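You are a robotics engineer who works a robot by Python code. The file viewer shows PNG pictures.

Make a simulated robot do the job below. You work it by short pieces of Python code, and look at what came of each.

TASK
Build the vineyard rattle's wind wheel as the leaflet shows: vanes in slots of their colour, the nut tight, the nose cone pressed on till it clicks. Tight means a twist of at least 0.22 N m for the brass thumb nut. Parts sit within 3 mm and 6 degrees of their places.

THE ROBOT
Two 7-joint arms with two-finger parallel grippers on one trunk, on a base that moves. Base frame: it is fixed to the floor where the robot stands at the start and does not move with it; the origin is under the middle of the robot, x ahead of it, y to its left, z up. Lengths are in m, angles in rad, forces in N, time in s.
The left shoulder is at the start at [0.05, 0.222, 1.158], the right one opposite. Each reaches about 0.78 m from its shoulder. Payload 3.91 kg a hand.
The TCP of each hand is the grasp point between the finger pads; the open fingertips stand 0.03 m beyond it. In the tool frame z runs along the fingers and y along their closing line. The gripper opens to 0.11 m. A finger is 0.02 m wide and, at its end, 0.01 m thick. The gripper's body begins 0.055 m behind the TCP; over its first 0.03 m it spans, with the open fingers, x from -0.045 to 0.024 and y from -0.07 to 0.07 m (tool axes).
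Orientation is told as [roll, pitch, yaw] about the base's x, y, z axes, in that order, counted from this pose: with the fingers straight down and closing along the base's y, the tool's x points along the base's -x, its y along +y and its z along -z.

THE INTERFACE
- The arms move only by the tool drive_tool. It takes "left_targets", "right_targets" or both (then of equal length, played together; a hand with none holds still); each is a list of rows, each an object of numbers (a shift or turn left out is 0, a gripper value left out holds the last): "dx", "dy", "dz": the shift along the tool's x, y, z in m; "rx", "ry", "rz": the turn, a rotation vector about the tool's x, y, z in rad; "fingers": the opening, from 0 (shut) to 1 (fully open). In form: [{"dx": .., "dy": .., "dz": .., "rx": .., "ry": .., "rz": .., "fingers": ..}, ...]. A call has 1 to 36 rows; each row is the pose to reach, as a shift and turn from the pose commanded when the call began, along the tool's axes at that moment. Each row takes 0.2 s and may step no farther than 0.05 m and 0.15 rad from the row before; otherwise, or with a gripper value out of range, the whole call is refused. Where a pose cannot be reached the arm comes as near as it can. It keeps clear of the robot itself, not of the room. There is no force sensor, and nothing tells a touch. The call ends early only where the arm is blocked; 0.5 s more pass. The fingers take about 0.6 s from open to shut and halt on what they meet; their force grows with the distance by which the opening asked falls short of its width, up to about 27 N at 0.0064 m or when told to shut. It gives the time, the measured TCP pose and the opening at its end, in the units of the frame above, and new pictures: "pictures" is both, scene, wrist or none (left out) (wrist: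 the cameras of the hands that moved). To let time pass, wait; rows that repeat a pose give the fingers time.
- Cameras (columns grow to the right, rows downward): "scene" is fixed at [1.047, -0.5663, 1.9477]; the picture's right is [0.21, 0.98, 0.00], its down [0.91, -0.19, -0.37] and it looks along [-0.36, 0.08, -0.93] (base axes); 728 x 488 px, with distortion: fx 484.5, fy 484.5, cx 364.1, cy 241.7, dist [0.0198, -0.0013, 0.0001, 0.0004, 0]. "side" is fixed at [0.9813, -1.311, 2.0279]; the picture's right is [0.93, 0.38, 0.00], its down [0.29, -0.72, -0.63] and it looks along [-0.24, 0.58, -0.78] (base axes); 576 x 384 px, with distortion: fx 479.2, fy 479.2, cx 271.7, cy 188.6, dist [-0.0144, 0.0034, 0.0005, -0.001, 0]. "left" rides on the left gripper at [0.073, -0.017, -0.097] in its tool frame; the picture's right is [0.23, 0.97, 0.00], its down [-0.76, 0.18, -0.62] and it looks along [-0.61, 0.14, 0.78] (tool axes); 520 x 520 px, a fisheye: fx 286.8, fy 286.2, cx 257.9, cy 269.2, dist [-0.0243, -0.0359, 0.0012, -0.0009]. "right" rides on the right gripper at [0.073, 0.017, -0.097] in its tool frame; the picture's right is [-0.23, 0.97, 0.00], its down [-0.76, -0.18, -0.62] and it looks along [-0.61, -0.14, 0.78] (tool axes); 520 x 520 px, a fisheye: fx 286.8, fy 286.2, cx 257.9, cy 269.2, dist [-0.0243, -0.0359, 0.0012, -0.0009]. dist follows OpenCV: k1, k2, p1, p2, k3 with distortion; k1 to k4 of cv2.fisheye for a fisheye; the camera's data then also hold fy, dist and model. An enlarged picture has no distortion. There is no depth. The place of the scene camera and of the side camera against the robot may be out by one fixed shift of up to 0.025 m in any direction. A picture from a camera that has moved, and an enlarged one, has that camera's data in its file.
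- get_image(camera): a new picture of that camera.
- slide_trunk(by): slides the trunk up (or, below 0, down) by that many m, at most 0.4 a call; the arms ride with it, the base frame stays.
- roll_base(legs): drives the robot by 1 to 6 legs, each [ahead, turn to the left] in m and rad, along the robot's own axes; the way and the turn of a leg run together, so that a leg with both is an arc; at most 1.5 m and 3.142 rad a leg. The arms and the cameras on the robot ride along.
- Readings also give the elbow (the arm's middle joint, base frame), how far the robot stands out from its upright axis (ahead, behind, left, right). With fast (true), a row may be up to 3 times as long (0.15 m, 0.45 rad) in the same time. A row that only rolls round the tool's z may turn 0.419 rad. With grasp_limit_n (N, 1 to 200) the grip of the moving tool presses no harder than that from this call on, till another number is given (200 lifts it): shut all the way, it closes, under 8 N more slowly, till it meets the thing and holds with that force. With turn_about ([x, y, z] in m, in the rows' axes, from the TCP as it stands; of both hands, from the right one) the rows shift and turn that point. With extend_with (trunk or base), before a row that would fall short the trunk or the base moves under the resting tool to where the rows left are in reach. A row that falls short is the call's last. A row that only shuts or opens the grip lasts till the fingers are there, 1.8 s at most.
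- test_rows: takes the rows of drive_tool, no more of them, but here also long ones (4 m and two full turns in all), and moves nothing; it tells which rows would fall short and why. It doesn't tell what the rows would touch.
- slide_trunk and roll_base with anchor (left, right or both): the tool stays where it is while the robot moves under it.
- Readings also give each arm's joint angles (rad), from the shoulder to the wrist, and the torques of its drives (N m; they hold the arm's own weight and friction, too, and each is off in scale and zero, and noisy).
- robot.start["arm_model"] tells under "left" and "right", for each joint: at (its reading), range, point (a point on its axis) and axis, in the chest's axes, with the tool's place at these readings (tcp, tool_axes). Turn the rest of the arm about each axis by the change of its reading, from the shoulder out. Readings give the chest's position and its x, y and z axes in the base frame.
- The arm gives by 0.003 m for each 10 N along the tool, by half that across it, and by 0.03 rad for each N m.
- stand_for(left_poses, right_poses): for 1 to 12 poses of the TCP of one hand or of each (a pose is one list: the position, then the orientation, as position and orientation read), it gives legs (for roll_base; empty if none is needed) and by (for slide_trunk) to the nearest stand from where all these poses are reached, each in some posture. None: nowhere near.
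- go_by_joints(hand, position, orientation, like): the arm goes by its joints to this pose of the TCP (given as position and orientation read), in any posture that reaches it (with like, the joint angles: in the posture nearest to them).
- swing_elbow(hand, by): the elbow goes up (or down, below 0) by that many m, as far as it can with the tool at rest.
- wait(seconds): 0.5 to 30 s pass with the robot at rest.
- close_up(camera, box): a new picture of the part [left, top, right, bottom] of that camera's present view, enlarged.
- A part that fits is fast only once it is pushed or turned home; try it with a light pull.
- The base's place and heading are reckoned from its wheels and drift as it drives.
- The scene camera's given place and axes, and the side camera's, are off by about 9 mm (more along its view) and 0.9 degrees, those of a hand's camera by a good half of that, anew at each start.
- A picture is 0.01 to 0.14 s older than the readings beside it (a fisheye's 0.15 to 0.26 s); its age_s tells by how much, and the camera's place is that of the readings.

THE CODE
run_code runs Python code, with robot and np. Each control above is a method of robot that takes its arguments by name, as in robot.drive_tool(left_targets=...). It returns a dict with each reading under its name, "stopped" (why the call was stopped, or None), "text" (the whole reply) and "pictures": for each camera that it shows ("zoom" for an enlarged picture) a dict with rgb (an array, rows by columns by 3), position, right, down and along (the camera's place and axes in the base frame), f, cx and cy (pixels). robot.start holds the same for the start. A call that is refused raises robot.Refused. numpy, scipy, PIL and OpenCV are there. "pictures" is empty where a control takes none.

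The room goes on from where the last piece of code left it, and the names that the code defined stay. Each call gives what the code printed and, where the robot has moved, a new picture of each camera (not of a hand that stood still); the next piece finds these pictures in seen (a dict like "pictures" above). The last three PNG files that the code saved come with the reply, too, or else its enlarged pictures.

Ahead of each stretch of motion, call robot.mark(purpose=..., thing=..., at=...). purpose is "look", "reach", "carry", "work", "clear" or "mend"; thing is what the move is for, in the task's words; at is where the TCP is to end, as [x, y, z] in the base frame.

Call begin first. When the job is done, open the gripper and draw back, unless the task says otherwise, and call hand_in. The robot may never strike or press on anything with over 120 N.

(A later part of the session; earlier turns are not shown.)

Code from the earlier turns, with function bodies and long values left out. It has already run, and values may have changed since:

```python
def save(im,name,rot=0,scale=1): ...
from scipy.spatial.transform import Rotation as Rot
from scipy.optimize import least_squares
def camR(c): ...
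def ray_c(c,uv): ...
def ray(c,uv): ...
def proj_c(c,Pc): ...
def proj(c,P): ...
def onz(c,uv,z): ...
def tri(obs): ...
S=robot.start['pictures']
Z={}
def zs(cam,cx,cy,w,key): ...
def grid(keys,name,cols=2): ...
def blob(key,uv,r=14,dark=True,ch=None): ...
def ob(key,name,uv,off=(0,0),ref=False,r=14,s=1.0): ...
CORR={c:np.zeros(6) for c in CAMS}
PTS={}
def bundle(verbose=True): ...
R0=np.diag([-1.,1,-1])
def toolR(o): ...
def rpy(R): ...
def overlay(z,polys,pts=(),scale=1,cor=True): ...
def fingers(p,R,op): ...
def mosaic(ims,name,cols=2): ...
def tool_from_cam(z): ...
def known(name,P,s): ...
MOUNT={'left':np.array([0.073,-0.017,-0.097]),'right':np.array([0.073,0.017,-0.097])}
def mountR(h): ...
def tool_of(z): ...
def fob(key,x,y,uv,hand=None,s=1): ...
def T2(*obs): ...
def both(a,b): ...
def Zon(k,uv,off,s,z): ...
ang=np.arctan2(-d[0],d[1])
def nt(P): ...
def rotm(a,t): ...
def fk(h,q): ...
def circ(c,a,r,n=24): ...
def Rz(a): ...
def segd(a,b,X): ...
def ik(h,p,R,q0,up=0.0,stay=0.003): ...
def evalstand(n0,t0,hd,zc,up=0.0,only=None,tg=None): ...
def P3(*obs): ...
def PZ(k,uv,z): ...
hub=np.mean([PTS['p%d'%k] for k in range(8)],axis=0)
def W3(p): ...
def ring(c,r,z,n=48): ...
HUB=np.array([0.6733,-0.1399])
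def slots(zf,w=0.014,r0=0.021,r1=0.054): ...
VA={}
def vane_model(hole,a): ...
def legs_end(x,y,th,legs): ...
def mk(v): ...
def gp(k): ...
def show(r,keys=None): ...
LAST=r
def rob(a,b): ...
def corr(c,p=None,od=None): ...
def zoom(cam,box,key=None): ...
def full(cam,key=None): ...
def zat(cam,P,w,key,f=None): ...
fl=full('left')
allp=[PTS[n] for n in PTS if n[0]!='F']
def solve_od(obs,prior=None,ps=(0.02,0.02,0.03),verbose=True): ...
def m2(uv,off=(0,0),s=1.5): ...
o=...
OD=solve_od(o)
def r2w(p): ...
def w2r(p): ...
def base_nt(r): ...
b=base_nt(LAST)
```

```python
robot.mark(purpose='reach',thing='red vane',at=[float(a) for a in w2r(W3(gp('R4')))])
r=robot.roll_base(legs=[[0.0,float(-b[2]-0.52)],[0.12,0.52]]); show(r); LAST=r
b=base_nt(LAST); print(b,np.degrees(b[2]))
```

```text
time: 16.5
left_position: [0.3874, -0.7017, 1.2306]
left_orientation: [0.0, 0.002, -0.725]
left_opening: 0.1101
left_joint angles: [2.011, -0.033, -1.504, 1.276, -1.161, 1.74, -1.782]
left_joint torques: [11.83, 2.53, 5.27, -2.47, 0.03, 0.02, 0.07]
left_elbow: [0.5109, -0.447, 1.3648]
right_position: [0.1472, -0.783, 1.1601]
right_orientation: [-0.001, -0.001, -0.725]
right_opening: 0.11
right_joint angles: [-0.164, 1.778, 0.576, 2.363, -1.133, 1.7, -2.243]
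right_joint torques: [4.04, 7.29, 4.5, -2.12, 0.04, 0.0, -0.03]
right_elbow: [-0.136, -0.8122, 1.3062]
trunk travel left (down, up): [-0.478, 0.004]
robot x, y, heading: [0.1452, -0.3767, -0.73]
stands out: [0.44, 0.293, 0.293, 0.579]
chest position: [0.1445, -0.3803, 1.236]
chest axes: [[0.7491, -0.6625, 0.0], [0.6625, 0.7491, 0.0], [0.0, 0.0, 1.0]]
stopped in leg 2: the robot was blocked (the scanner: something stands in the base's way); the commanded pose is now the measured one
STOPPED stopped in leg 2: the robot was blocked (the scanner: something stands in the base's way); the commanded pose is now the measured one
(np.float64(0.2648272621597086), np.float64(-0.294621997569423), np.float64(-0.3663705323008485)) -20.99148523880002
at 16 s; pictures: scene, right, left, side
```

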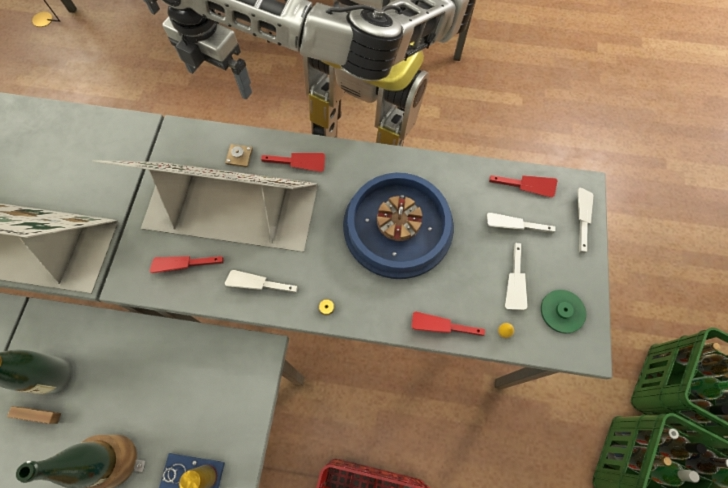

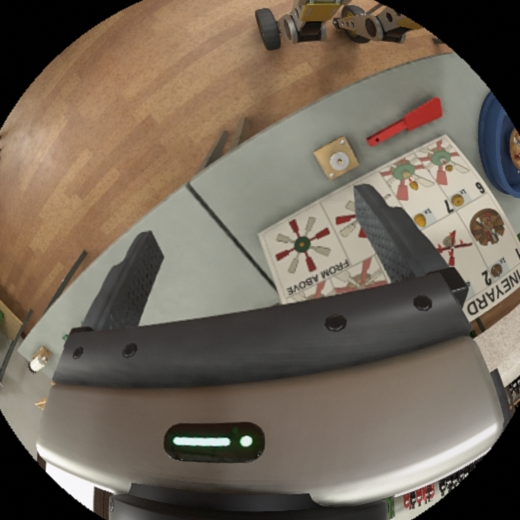

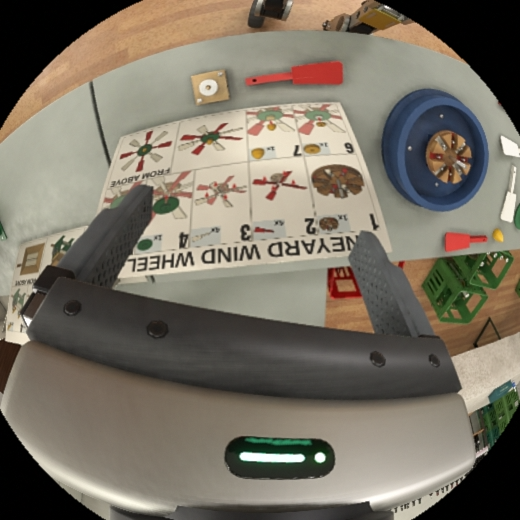

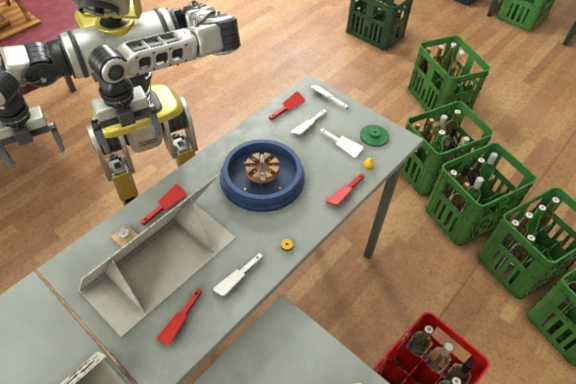

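```python
fl=full('left'); fr=full('right')
zat('left',(PTS['R1']+PTS['wash'])/2,86,'A1',fl); zat('left',hub,80,'A2',fl); zat('right',(PTS['R1']+PTS['wash'])/2,86,'A3',fr); zat('left',PTS['R3'],50,'A4',fl)
mosaic([overlay(Z[k],[],allp,scale=1.5) for k in ['A1','A2','A3','A4']],'a.png')
def slot(k,dz=0):
    a=np.pi+k*np.pi/4; return np.array([HUB[0]+0.08*np.cos(a),HUB[1]+0.08*np.sin(a),0.852+0.0325+dz])
TG=[('left','R1',gp('R1'),92.6),('left','p6',slot(6),90),('left','R2',gp('R2'),87.5),('left','p0',slot(0),180),('left','R3',gp('R3'),269),('left','p2',slot(2),270),('left','p4',slot(4),0),('left','W1',gp('W1'),270),('left','p1',slot(1),225),('left','W2',gp('W2'),178),('left','p7',slot(7),135),('left','W3',gp('W3'),0),('left','p5',slot(5),45),('left','nut',(0.907,-0.283,0.833),180),('left','cone',(0.9,0.141,0.835),180),('left','disc',(0.833,0.274,0.84),180)]
evalstand(0.265,-0.295,-21,1.237)
TB=[('right','R4',gp('R4'),-75.4),('right','W4',gp('W4'),-91),('right','p4',slot(4),0),('right','p3',slot(3),-45),('right','nut',(0.907,-0.283,0.833),-180),('right','wash',(0.532,-0.589,0.848),-180)]
for hd in (21,35,54):
    a=np.radians(hd); n0=0.438-0.12*np.cos(a)-0.17*np.sin(a); print(hd,n0); evalstand(n0,-0.30,hd,1.237,0.03,tg=TB)
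```

```text
left R1 err 0.000 [ 1.28 -0.02 -2.01  1.58 -1.89  1.16  0.57] elbow [ 0.65 -0.23  1.14] clear 0.138
left p6 err 0.000 [ 1.42  1.46 -2.03  2.09 -1.92  1.06 -0.48] elbow [0.54 0.15 1.22] clear 0.310
left R2 err 0.000 [ 1.09  2.04 -2.25  2.02 -1.98  0.49 -1.11] elbow [0.38 0.19 1.28] clear 0.537
left p0 err 0.000 [ 1.4   1.25 -2.13  2.35 -2.16  1.13  1.62] elbow [0.59 0.12 1.21] clear 0.258
left R3 err 0.000 [ 1.16  0.81 -1.71  0.48 -1.3   1.12  1.55] elbow [0.65 0.01 1.15] clear 0.384
left p2 err 0.000 [ 1.48  0.91 -2.05  2.02 -1.89  1.1   3.14] elbow [0.65 0.03 1.21] clear 0.156
left p4 err 0.000 [ 1.48  1.09 -2.01  1.79 -1.74  1.07 -2.02] elbow [0.63 0.08 1.21] clear 0.225
left W1 err 0.000 [ 1.28  1.83 -2.16  1.61 -1.51  0.7   1.67] elbow [0.44 0.19 1.24] clear 0.560
left p1 err 0.000 [ 1.45  1.01 -2.11  2.24 -2.05  1.13  2.51] elbow [0.64 0.06 1.21] clear 0.199
left W2 err 0.000 [ 1.54  1.75 -2.54  1.03 -0.9   0.77 -0.68] elbow [0.46 0.18 1.22] clear 0.635
left p7 err 0.000 [ 1.38  1.47 -2.07  2.29 -2.09  1.08  0.53] elbow [0.54 0.15 1.22] clear 0.301
left W3 err 0.000 [ 1.29  1.52 -2.07  1.32 -1.35  0.81 -3.05] elbow [0.53 0.16 1.22] clear 0.525
left p5 err 0.000 [ 1.47  1.29 -2.02  1.89 -1.79  1.06 -1.33] elbow [0.58 0.12 1.22] clear 0.281
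left nut err 0.000 [ 1.22  0.16 -1.73  0.27 -1.45  1.18  0.48] elbow [ 0.66 -0.18  1.13] clear 0.142
left cone err 0.012 [ 1.09  0.82 -1.83  0.14 -1.    1.15 -0.39] elbow [0.64 0.02 1.13] clear 0.397
left disc err 0.023 [ 0.97  1.04 -2.03  0.14 -0.61  1.12 -0.67] elbow [0.6  0.08 1.14] clear 0.466
21 0.2650477973976348
right R4 err 0.000 [ 1.6   0.99 -2.54  1.14 -1.03  0.76 -1.55] elbow [ 0.64 -0.65  1.23] clear 0.049
right W4 err 0.000 [ 1.56  0.52 -2.54  1.01 -0.92  0.79 -0.97] elbow [ 0.69 -0.52  1.22] clear 0.073
right p4 err 0.000 [ 1.68 -0.11 -2.54  1.04 -0.83  0.86 -1.97] elbow [ 0.65 -0.34  1.25] clear 0.162
right p3 err 0.000 [ 1.78  0.05 -2.54  1.39 -1.02  0.73 -1.02] elbow [ 0.67 -0.39  1.28] clear 0.134
right nut err 0.006 [ 1.22  0.06 -1.87  0.16 -1.31  1.17  0.46] elbow [ 0.65 -0.39  1.13] clear 0.032
right wash err 0.000 [-0.92  2.02 -0.44  2.35 -2.83  0.53  2.08] elbow [ 0.59 -0.7   1.3 ] clear 0.163
35 0.24219376050564317
right R4 err 0.000 [ 1.64  1.35 -2.54  1.19 -1.11  0.77 -1.59] elbow [ 0.64 -0.65  1.23] clear 0.048
right W4 err 0.000 [ 1.61  0.9  -2.54  1.16 -1.05  0.75 -0.92] elbow [ 0.7  -0.53  1.23] clear 0.080
right p4 err 0.000 [ 1.74  0.26 -2.54  1.29 -1.01  0.78 -1.82] elbow [ 0.68 -0.34  1.27] clear 0.166
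right p3 err 0.000 [ 1.81  0.43 -2.54  1.58 -1.26  0.73 -0.85] elbow [ 0.7  -0.39  1.29] clear 0.132
right nut err 0.001 [ 1.45  0.46 -2.54  0.67 -0.72  0.91  0.57] elbow [ 0.7  -0.4   1.19] clear 0.076
right wash err 0.000 [ 0.27  1.87 -1.7   2.32 -2.83  0.48  1.87] elbow [ 0.56 -0.7   1.3 ] clear 0.163
54 0.22993288068116216
right R4 err 0.000 [ 0.06  1.71 -1.42  1.18 -0.41  0.56 -2.08] elbow [ 0.68 -0.56  1.26] clear 0.067
right W4 err 0.000 [ 1.71  1.49 -2.54  1.33 -1.3   0.78 -0.89] elbow [ 0.7  -0.53  1.23] clear 0.080
right p4 err 0.000 [ 1.82  0.83 -2.54  1.62 -1.38  0.8  -1.58] elbow [ 0.73 -0.35  1.27] clear 0.163
right p3 err 0.000 [ 1.86  1.05 -2.54  1.85 -1.63  0.85 -0.67] elbow [ 0.74 -0.41  1.27] clear 0.120
right nut err 0.000 [ 1.57  1.04 -2.54  1.06 -0.96  0.77  0.7 ] elbow [ 0.74 -0.41  1.22] clear 0.105
right wash err 0.009 [ 0.94  2.22 -2.54  2.23 -2.83  0.3   1.69] elbow [ 0.55 -0.65  1.33] clear 0.158
at 16 s; pictures: a.png
```

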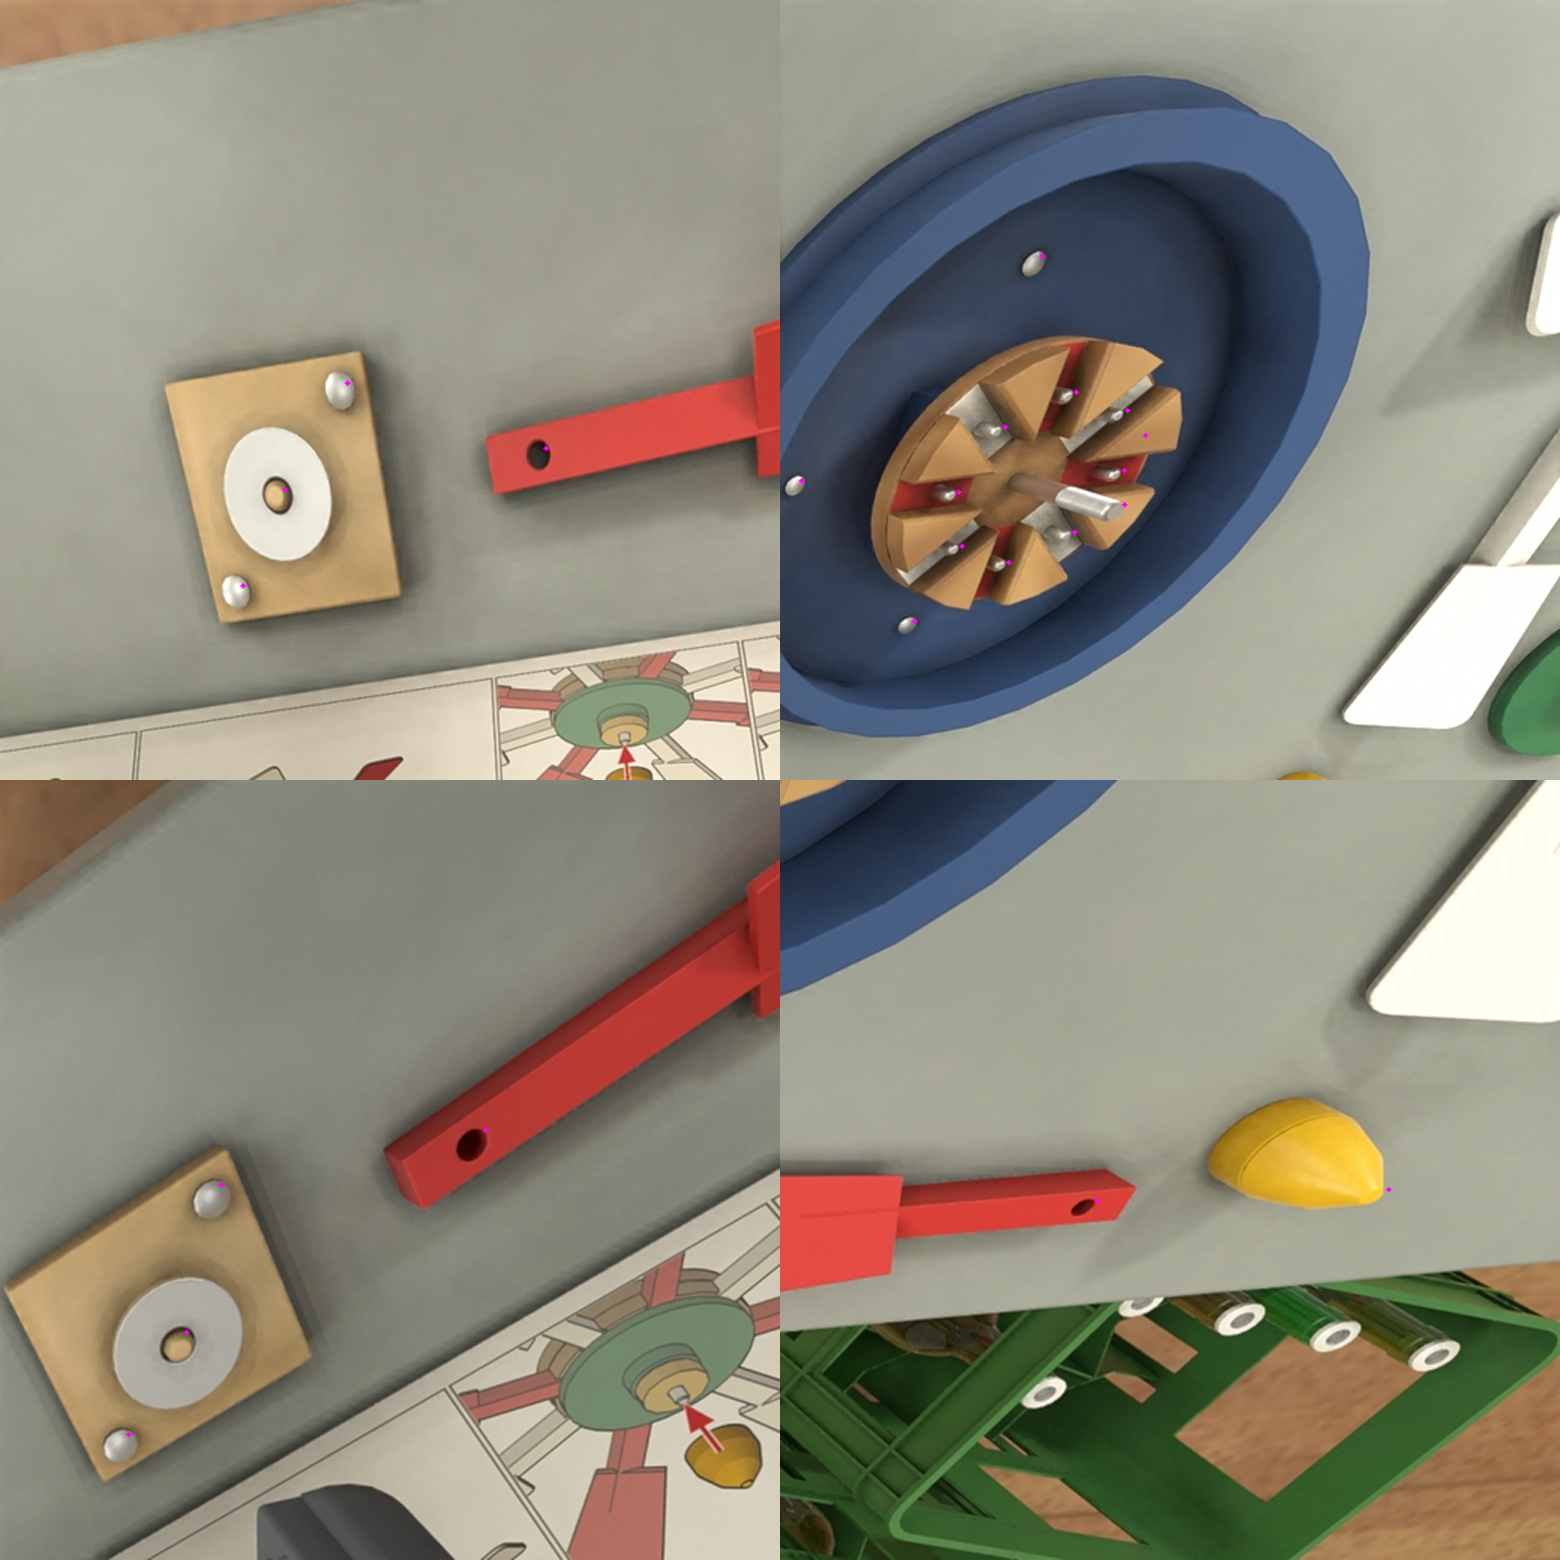

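```python
o=[('A1',PTS['R1'],m2((538.5,454.5))),('A1',PTS['wash'],m2((277.5,494.5))),('A1',PTS['wr1'],m2((340,390))),('A1',PTS['wr2'],m2((236,591))),
('A2',PTS['dN'],m2((1034,263),(780,0))),('A2',PTS['dF'],m2((907,625),(780,0))),('A2',PTS['dR'],m2((795,485),(780,0))),('A2',PTS['stud'],m2((1116,510),(780,0))),('A4',PTS['R3'],m2((1082.5,1207),(780,780)))]
o2=[('A3',PTS['R1'],m2((471.5,1145),(0,780))),('A3',PTS['wash'],m2((178,1343),(0,780))),('A3',PTS['wr1'],m2((211,1199),(0,780))),('A3',PTS['wr2'],m2((120,1445),(0,780)))]
solve_od(o2); solve_od(o); OD=solve_od(o+o2)
b=base_nt(LAST); print(b,np.degrees(b[2]))
from scipy.interpolate import PchipInterpolator
CMD={}; YAW={}; GRIP={'left':1.0,'right':1.0}; LOG=[]
def reading(r,h): return np.array(r[h+'_position']),toolR(r[h+'_orientation'])
def to_nt(p,R): return nt(r2w(p)),Rz(OD[2]-ang)@R
def from_nt(p,R): return w2r(W3(p)),Rz(ang-OD[2])@R
def yaw_of(R): M=R@R0.T; return np.arctan2(M[1,0]-M[0,1],M[0,0]+M[1,1])
def wrap(a): return (a+np.pi)%(2*np.pi)-np.pi
def resync(r,hs=('left','right')):
    for h in hs:
        CMD[h]=reading(r,h); y=yaw_of(to_nt(*CMD[h])[1]); YAW[h]=y if h not in YAW else YAW[h]+wrap(y-YAW[h])
resync(LAST)
def cur(h):
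    p,R=to_nt(*CMD[h]); return p,np.degrees(YAW[h])
def Rtool(yaw,tilt=0.0): return Rz(yaw)@R0@rotm(np.array([0,1.,0]),tilt)
def plan(h,way,v=0.04,w=0.14,minrows=2,acc=2.0):
    """way: list of (p_nt, yaw_deg or None, opening_m or None[, tilt_deg]); one smooth path through them"""
    p0,Rn=to_nt(*CMD[h]); y0=YAW[h]
    dev=Rot.from_matrix(Rtool(y0).T@Rn).as_rotvec()
    K=[np.r_[p0,y0,GRIP[h]*0.11,dev]]
    for q in way:
        K.append(np.r_[np.array(q[0],float),np.nan if q[1] is None else np.radians(q[1]),np.nan if q[2] is None else q[2],0,np.radians(q[3]) if len(q)>3 else 0,0])
    K=np.array(K); s=np.r_[0,np.cumsum(np.maximum(np.linalg.norm(np.diff(K[:,:3],axis=0),axis=1),1e-4)**0.75)]
    for j in (3,4):
        ok=~np.isnan(K[:,j]); K[:,j]=np.interp(s,s[ok],K[ok,j])
    F=PchipInterpolator(s,K); ss=np.linspace(0,s[-1],1500); X=F(ss)
    dp=np.linalg.norm(np.diff(X[:,:3],axis=0),axis=1); da=np.abs(np.diff(X[:,3]))+np.linalg.norm(np.diff(X[:,5:],axis=0),axis=1)
    c=np.r_[0,np.cumsum(np.maximum(np.maximum(dp/v,da/w),1e-9))]; L=c[-1]
    n=max(int(np.ceil(L+acc)),minrows)
    tt=np.linspace(0,n,n*50+1); vel=np.minimum(1,np.minimum(tt,n-tt)/max(acc,1e-6))+1e-9; u=np.cumsum(vel); u=(u-u[0])/(u[-1]-u[0])*L
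    X=F(np.interp(u[50::50],c,ss))
    return [(x[:3],Rtool(x[3])@Rot.from_rotvec(x[5:]).as_matrix(),float(np.clip(x[4]/0.11,0,1)),x[3]) for x in X]
def rows_of(h,path,base=None):
    p0,Rc=base or CMD[h]; rows=[]
    for p,R,g,_ in path:
        p,R=from_nt(p,R); d=Rc.T@(p-p0); rv=Rot.from_matrix(Rc.T@R).as_rotvec()
        rows.append(dict(dx=float(d[0]),dy=float(d[1]),dz=float(d[2]),rx=float(rv[0]),ry=float(rv[1]),rz=float(rv[2]),fingers=g))
    return rows
def test(h,path):
    st=int(np.ceil(len(path)/36)); pp=path[::-1][::st][::-1]
    print(len(path),'rows;',robot.test_rows(**{h+'_targets':rows_of(h,pp)})['text'])
def status(h,r=None):
    r=r or LAST; p,R=to_nt(*reading(r,h)); pc,Rc=to_nt(*CMD[h])
    print(h,'t',r['time'],'at',p,'yaw %.2f'%np.degrees(YAW[h]+wrap(yaw_of(R)-YAW[h])),'err mm',np.round((p-pc)*1000,1),'mrad',np.round(Rot.from_matrix(R@Rc.T).as_rotvec()*1000,0),'open',r[h+'_opening'],'\n  q',r[h+'_joint angles'],'elbow',nt(r2w(r[h+'_elbow'])),'chest z',r['chest position'][2],'tq',r[h+'_joint torques'])
def run(h,path,**kw):
    global LAST
    n=len(path); k=int(np.ceil(n/36)); cuts=np.linspace(0,n,k+1).round().astype(int)
    for a,b_ in zip(cuts[:-1],cuts[1:]):
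        part=path[a:b_]; r=robot.drive_tool(**{h+'_targets':rows_of(h,part)},**kw); LAST=r; LOG.append(r)
        GRIP[h]=part[-1][2]
        extra=[l for l in r['text'].split('\n') if not any(l.startswith(x) for x in ('time','left_','right_','trunk travel','robot x','stands out','chest '))]
        if extra: print('NOTE',extra)
        if r['stopped']:
            print('STOPPED',r['stopped']); YAW[h]=part[len(part)//2][3]; resync(r,[h]); break
        CMD[h]=from_nt(part[-1][0],part[-1][1]); YAW[h]=part[-1][3]
    status(h); return r
def mark(purpose,thing,p): robot.mark(purpose=purpose,thing=thing,at=[float(a) for a in w2r(W3(np.array(p,float)))])
UP=np.array([0,0,1.])
print(cur('left'),cur('right'))
g=gp('R1'); path=plan('left',[((0.585,-0.53,1.12),None,None),(g+UP*0.09+[0.004,0,0],88,0.04),(g+UP*0.035,92.6,0.04)])
test('left',path)
for x in path: print(x[0],round(np.degrees(x[3]),1),round(x[2],2))
```

```text
OD [-0.0027  0.0107  0.0049] res mm [0.5  0.46 0.24 0.16]
OD [-0.0043  0.0091  0.0072] res mm [0.07 0.18 0.22 0.16 0.24 0.1  0.18 0.41 0.36]
OD [-0.004   0.0097  0.0066] res mm [0.43 0.44 0.23 0.24 0.46 0.06 0.37 0.56 0.38 0.97 0.1  0.74 0.35]
(np.float64(0.2630465988950015), np.float64(-0.29231391999999523), np.float64(-0.364805253446586)) -20.901801366689707
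(array([ 0.6053, -0.5094,  1.2306]), np.float64(-20.615322469124283)) (array([ 0.41  , -0.6711,  1.1601]), np.float64(-20.61535111701882))
18 rows; every row is in reach
[ 0.6046 -0.5113  1.2258] -18.7 0.99
[ 0.6023 -0.5165  1.2113] -13.0 0.96
[ 0.599 -0.522  1.192] -5.5 0.91
[ 0.5954 -0.526   1.1723] 2.0 0.87
[ 0.5916 -0.5285  1.1522] 9.5 0.82
[ 0.5875 -0.5298  1.1318] 17.0 0.78
[ 0.583  -0.5296  1.1112] 24.5 0.74
[ 0.5781 -0.5262  1.0916] 32.1 0.69
[ 0.5728 -0.5204  1.0727] 39.6 0.64
[ 0.5672 -0.5132  1.0539] 47.1 0.59
[ 0.5615 -0.5048  1.035 ] 54.7 0.55
[ 0.5556 -0.4957  1.0155] 62.2 0.5
[ 0.5495 -0.4861  0.9948] 69.7 0.45
[ 0.5433 -0.4765  0.9719] 77.3 0.41
[ 0.537  -0.4676  0.9431] 84.8 0.37
[ 0.5326 -0.4655  0.906 ] 90.1 0.36
[ 0.5305 -0.4655  0.8781] 92.4 0.36
[ 0.5303 -0.4655  0.8689] 92.6 0.36
at 16 s; pictures: scene, side
```

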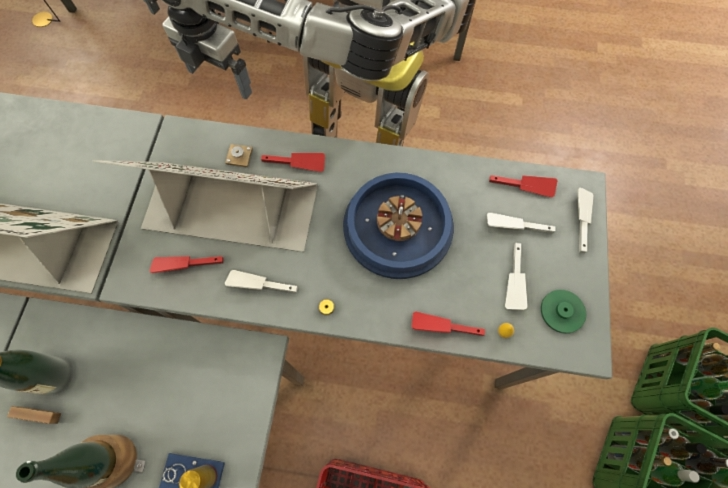

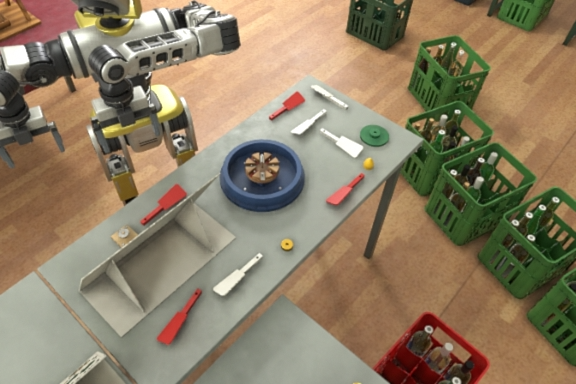

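```python
mark('reach','red vane',g)
run('left',path)
def hand_model(h,r=None):
    r=r or LAST; p,R=reading(r,h); return fingers(r2w(p),Rz(OD[2])@R,r[h+'_opening'])
fl=full('left'); zat('left',W3(VA['R1'][0]+[0,0.02,0]),150,'A1',fl); zat('scene',W3(g+UP*0.01),114,'A2'); zat('side',W3(g+UP*0.01),90,'A3')
M=vane_model(*VA['R1'])+hand_model('left')
mosaic([overlay(Z['A1'],M,scale=1.4),overlay(Z['A2'],M),overlay(Z['A3'],M,scale=1.25)],'a.png')
```

```text
NOTE ["left joints allow a turn about the tool's z of: [3.491, -2.443]"]
left t 20.6 at [ 0.5307 -0.4644  0.8689] yaw 92.60 err mm [0.4 1.1 0. ] mrad [-2. -0.  0.] open 0.0402 
  q [1.6, -0.14, -2.208, 1.663, -1.607, 0.93, 0.641] elbow [ 0.6404 -0.2591  1.2312] chest z 1.2359 tq [10.56, 0.58, 5.14, -0.9, 0.08, 0.04, 0.05]
at 21 s; pictures: scene, left, side, a.png
```

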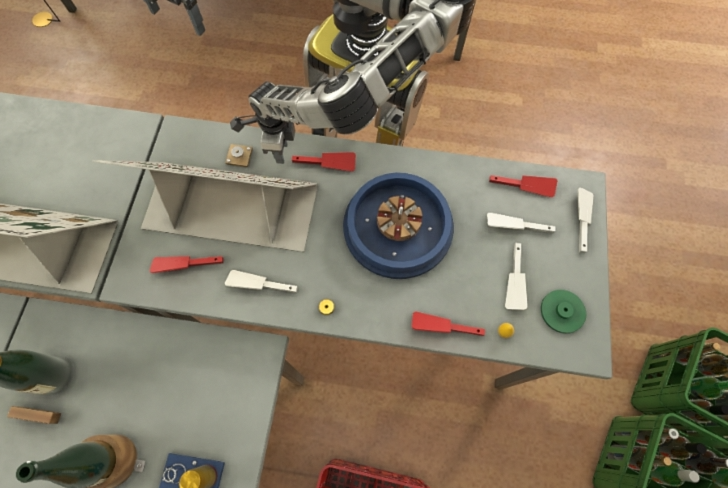

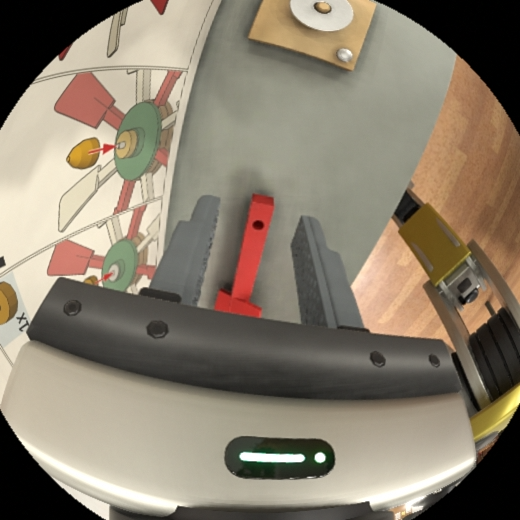

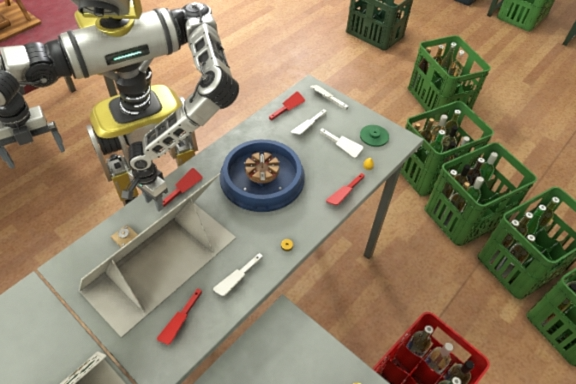

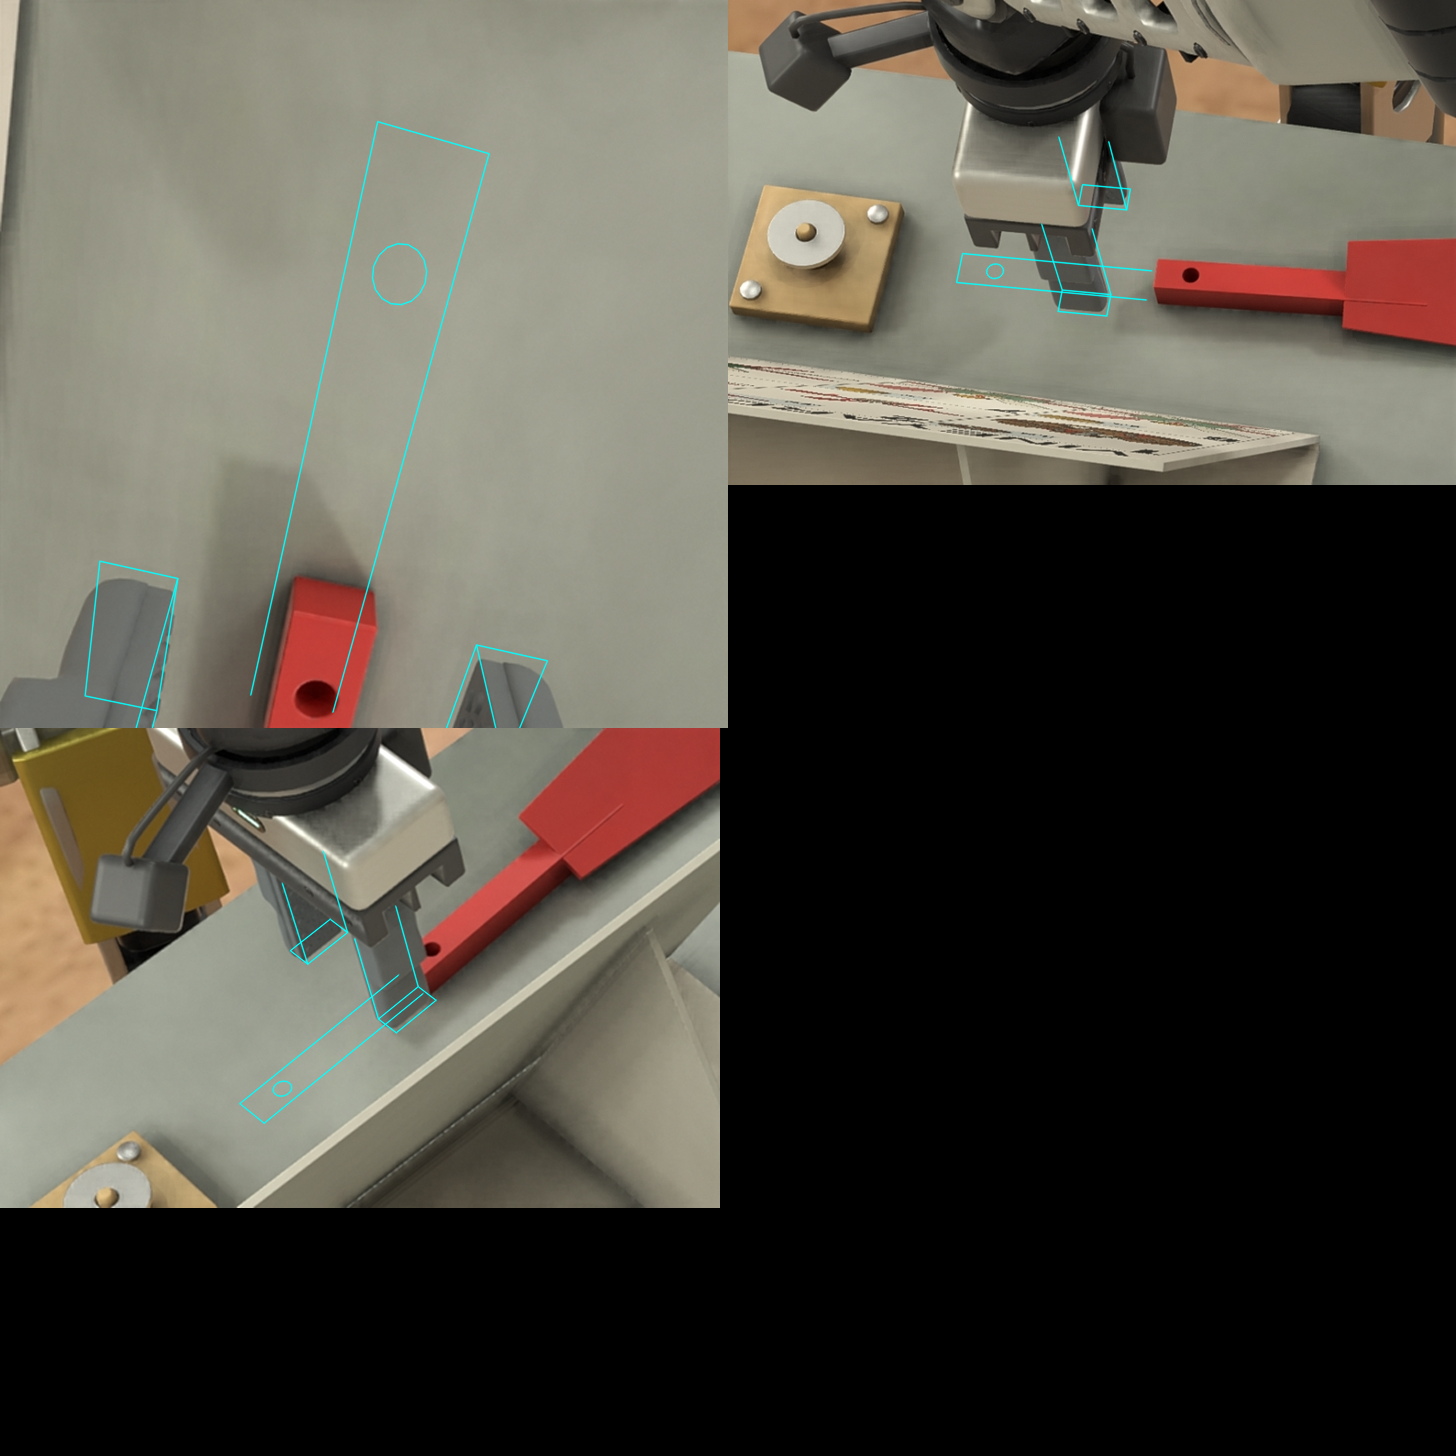

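```python
h1=P3(('A2',blob('A2',(462,274))),('A3',m2((432,220),s=1.25))); c1=P3(('A2',(699,305)),('A3',m2((622,76),s=1.25)))
print(h1,c1,PZ('A1',m2((316,698),s=1.4),0.8134))
h=PZ('A2',blob('A2',(462,274)),0.8134); c=PZ('A2',(699,305),0.8134); a=np.arctan2(c[1]-h[1],c[0]-h[0])+np.radians(3.8); print(h,np.degrees(a))
VA['R1']=(h,a); PTS['R1']=W3(h)
def diffscene(name='d.png'):
    f=full('scene'); A=S['scene']['rgb'].astype(float); B=f['rgb'].astype(float); B*=A.mean((0,1))/B.mean((0,1))
    D=np.clip(np.abs(A-B).max(2)*3,0,255).astype(np.uint8); save(np.vstack([f['rgb'],np.dstack([D]*3)]),name,scale=1.4)
diffscene()
zat('left',W3(h+[0,0.0,0]),120,'A1',fl); zat('scene',W3(h+[0,0.06,0]),114,'A2'); 
M=vane_model(*VA['R1'])
mosaic([overlay(Z['A1'],M,scale=1.4),overlay(Z['A2'],M)],'a.png')
```

```text
(array([ 0.5229, -0.429 ,  0.8147]), [0.0, 0.0]) (array([ 0.5213, -0.3293,  0.8132]), [0.0002, 0.0002]) [ 0.5258 -0.4476  0.8134]
[ 0.5222 -0.4294  0.8134] 94.12891123950162
at 21 s; pictures: d.png, a.png
```

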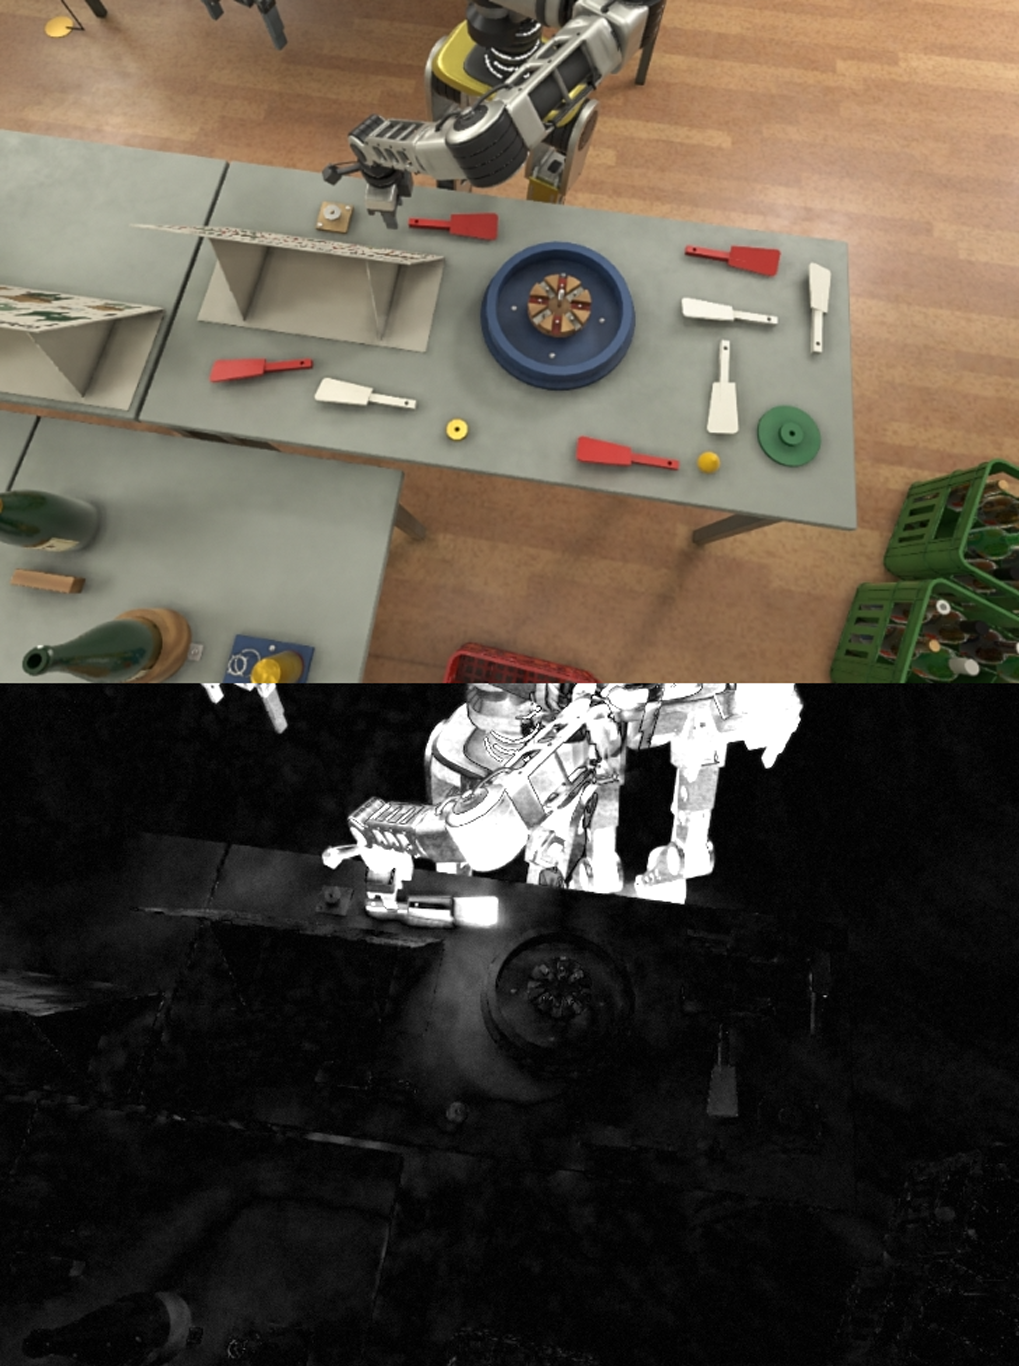

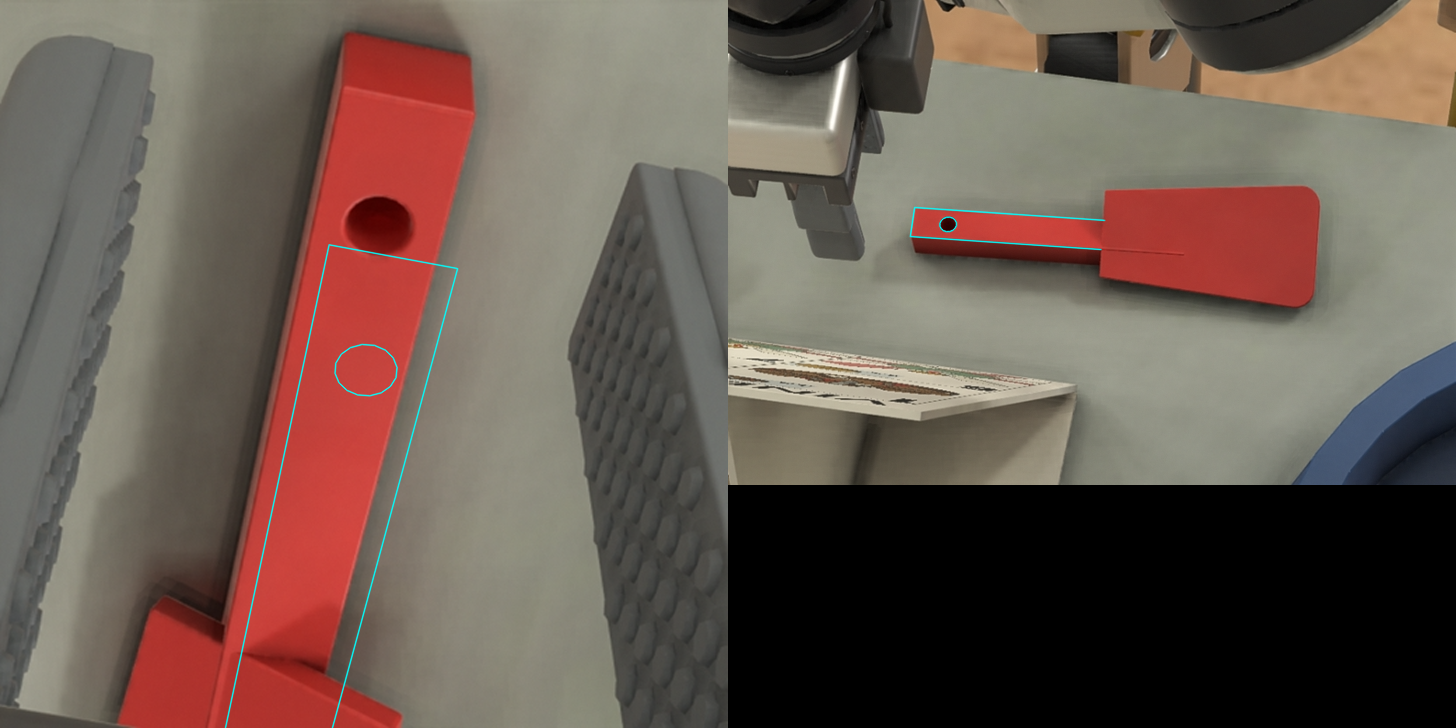

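```python
LAST=robot.wait(seconds=0.6); status('left')
fl=full('left'); print(fl['age_s'])
zat('left',W3(h+[0,0.0,0]),120,'A1',fl); zat('scene',W3(h+[0,0.06,0]),114,'A2'); 
M=vane_model(*VA['R1'])+hand_model('left')
mosaic([overlay(Z['A1'],M,scale=1.4),overlay(Z['A2'],M)],'a.png')
```

```text
left t 21.3 at [ 0.5311 -0.4644  0.8689] yaw 92.60 err mm [0.8 1.  0. ] mrad [-2. -0.  0.] open 0.0402 
  q [1.6, -0.14, -2.208, 1.663, -1.607, 0.93, 0.639] elbow [ 0.6404 -0.2591  1.2312] chest z 1.2359 tq [10.97, 0.78, 4.92, -0.47, 0.02, 0.04, 0.07]
0.172
at 21 s; pictures: scene, side, a.png
```

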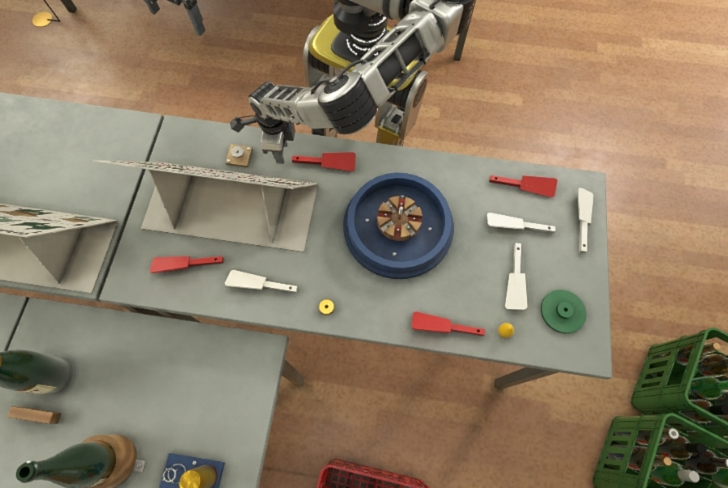

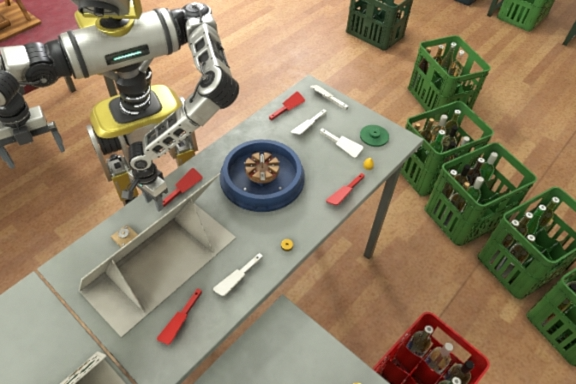

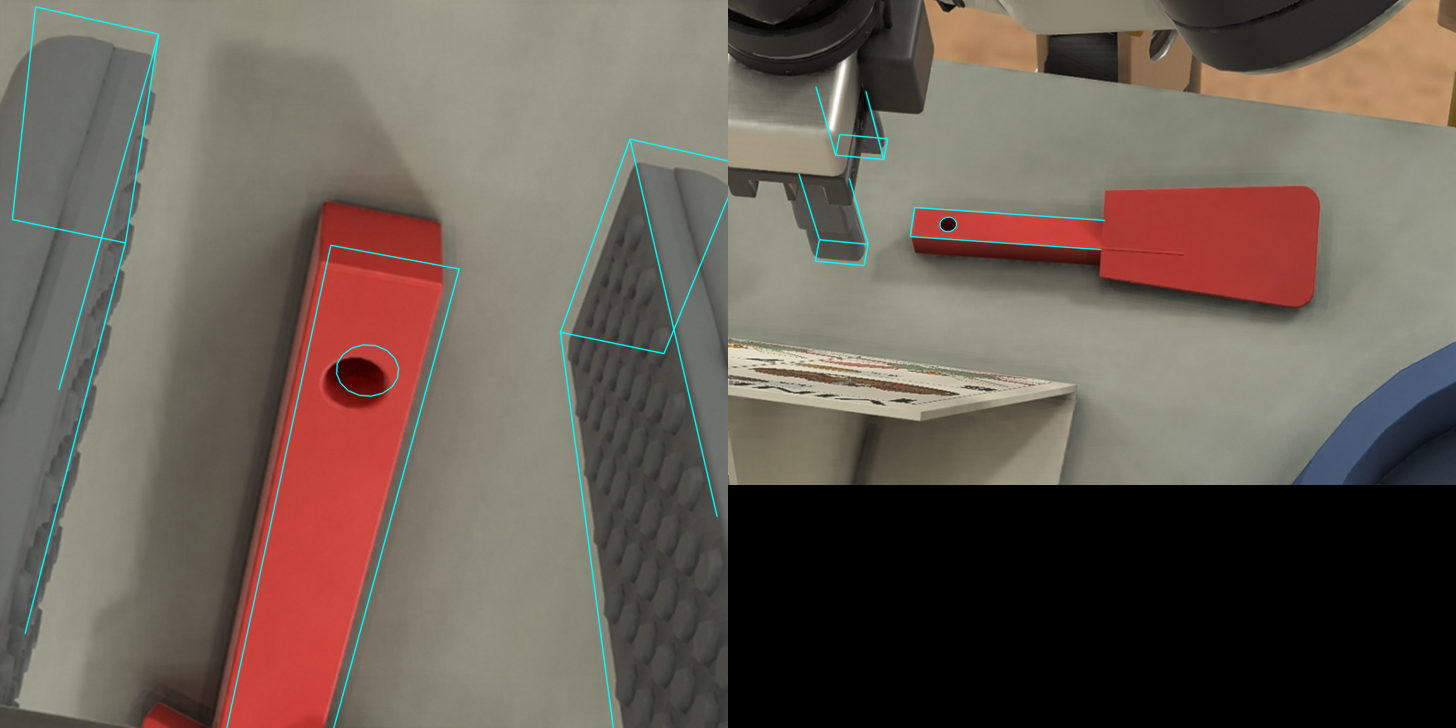

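```python
def tcam(z):
    h=z['cam']; p=CORR[h]; R=mountR(h); d=dict(z); d['position']=MOUNT[h]+R@p[:3]; d['right'],d['down'],d['along']=(R@Rot.from_rotvec(p[3:]).as_matrix()).T; return d
def cam_at(z,p,R):
    """camera of picture z with the tool at nt pose p,R -> camera in nt axes"""
    t=tcam(z); d=dict(t); d['position']=p+R@t['position']; d['right'],d['down'],d['along']=(R@camR(t)).T; return d
def intool(k,uv,zt): return onz(tcam(Z[k]),uv,zt)[0]
def pnp(h,obs,ps=(0.003,0.003,0.002,0.002,0.002,0.005),verbose=True):
    """true nt pose of the tool from known nt points"""
    p0,Rr=to_nt(*reading(LAST,h))
    def f(x):
        p=p0+x[:3]; R=Rot.from_rotvec(x[3:]).as_matrix()@Rr; res=[]
        for k,P,uv in obs:
            c=cam_at(Z[k],p,R); res.append(np.cross(P-c['position'],ray(c,uv)[0])/0.0003)
        return np.concatenate(res+[x/ps])
    s=least_squares(f,np.zeros(6),x_scale=0.001,loss='soft_l1',f_scale=2); p=p0+s.x[:3]; R=Rot.from_rotvec(s.x[3:]).as_matrix()@Rr
    pc,Rc=to_nt(*CMD[h])
    if verbose: print('true',p,'minus cmd mm',np.round((p-pc)*1000,2),'mrad',np.round(Rot.from_matrix(R@Rc.T).as_rotvec()*1000,1),'res',np.round(np.linalg.norm(s.fun[:-6].reshape(-1,3),axis=1)*0.3,2))
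    return p,R
def over_nt(z,p,R,polys,pts=(),scale=1.4):
    c=cam_at(z,p,R); return overlay(c,[[nt(q) for q in P] for P in polys],[nt(q) for q in pts],scale=scale,cor=False)
zs('left',325,45,90,'A3')
p,R=to_nt(*reading(LAST,'left'))
mosaic([over_nt(Z['A1'],p,R,M),over_nt(Z['A3'],p,R,M,allp)],'a.png')
```

```text
at 21 s; pictures: a.png
```

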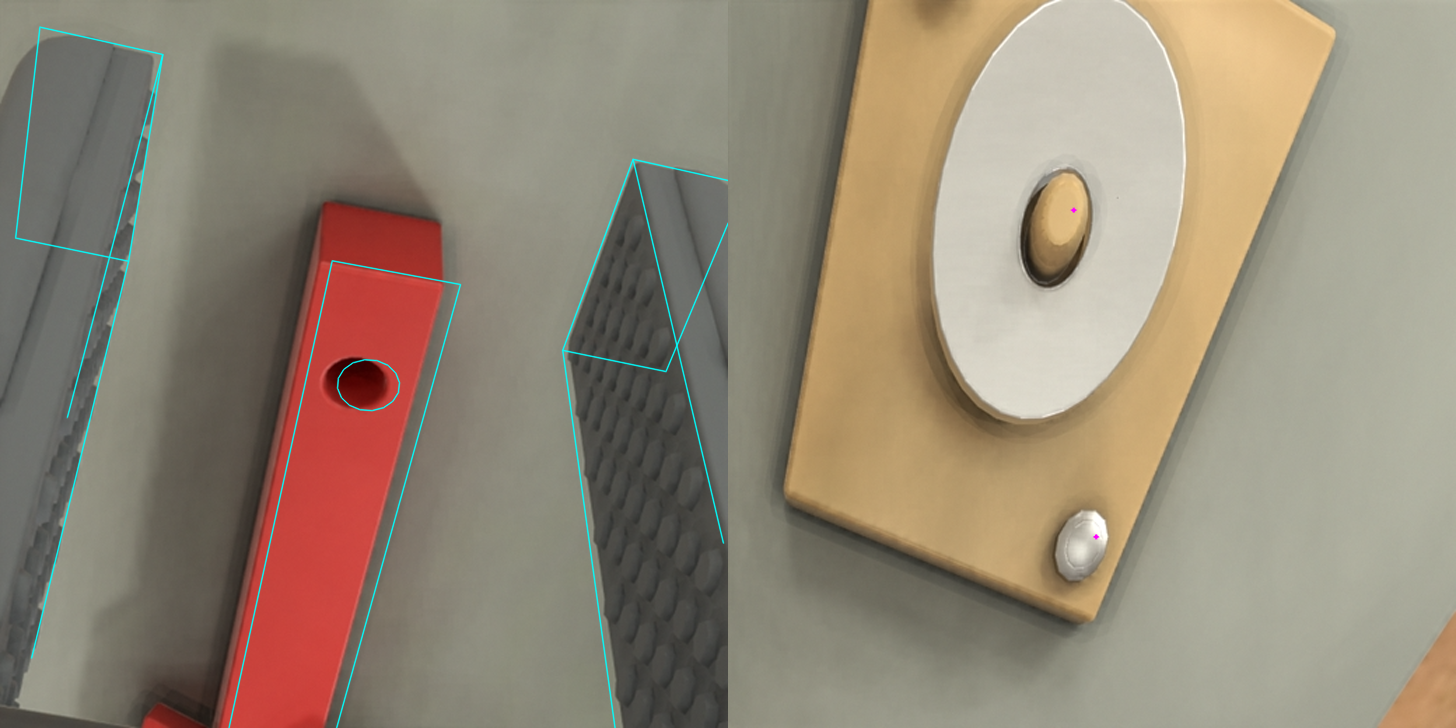

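```python
p,R=pnp('left',[('A1',VA['R1'][0],m2((355,382),s=1.4)),('A3',nt(PTS['wash']),m2((1057,227),(728,0),1.4)),('A3',nt(PTS['wr1']),m2((1081,545),(728,0),1.4))])
OFF={'left':p-cur('left')[0],'right':np.zeros(3)}   # true minus commanded
g=gp('R1'); print(g,OFF)
gg=g-OFF['left']*[1,1,0]; gg[2]-=min(OFF['left'][2],0)
yaw=np.degrees(VA['R1'][1])
path=plan('left',[(gg+UP*0.028+[0.001,-0.012,0],yaw,None),(gg+UP*0.012,yaw,None),(gg,yaw,None)],v=0.025)
for x in path: print(x[0])
mark('reach','red vane',gg)
run('left',path)
```

```text
true [ 0.5298 -0.4656  0.8706] minus cmd mm [-0.48 -0.15  1.65] mrad [-2.1  0.1 -0.2] res [0.04 0.15 0.22]
[ 0.5189 -0.3845  0.8339] {'left': array([-0.0005, -0.0001,  0.0017]), 'right': array([0., 0., 0.])}
[ 0.5295 -0.4602  0.8689]
[ 0.5271 -0.4448  0.8685]
[ 0.524  -0.4244  0.8671]
[ 0.5213 -0.4042  0.864 ]
[ 0.5196 -0.3872  0.8537]
[ 0.5194 -0.3843  0.839 ]
[ 0.5194 -0.3843  0.8339]
NOTE ["left joints allow a turn about the tool's z of: [4.014, -2.967]"]
left t 23.0 at [ 0.5198 -0.3836  0.8325] yaw 94.09 err mm [ 0.4  0.7 -1.4] mrad [-5. -3. -1.] open 0.0402 
  q [1.487, 0.051, -2.286, 1.892, -1.943, 0.93, 0.857] elbow [ 0.6657 -0.2081  1.202 ] chest z 1.2383 tq [10.31, -0.61, 4.41, 0.98, -0.03, -0.02, 0.08]
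at 23 s; pictures: scene, left, side
```

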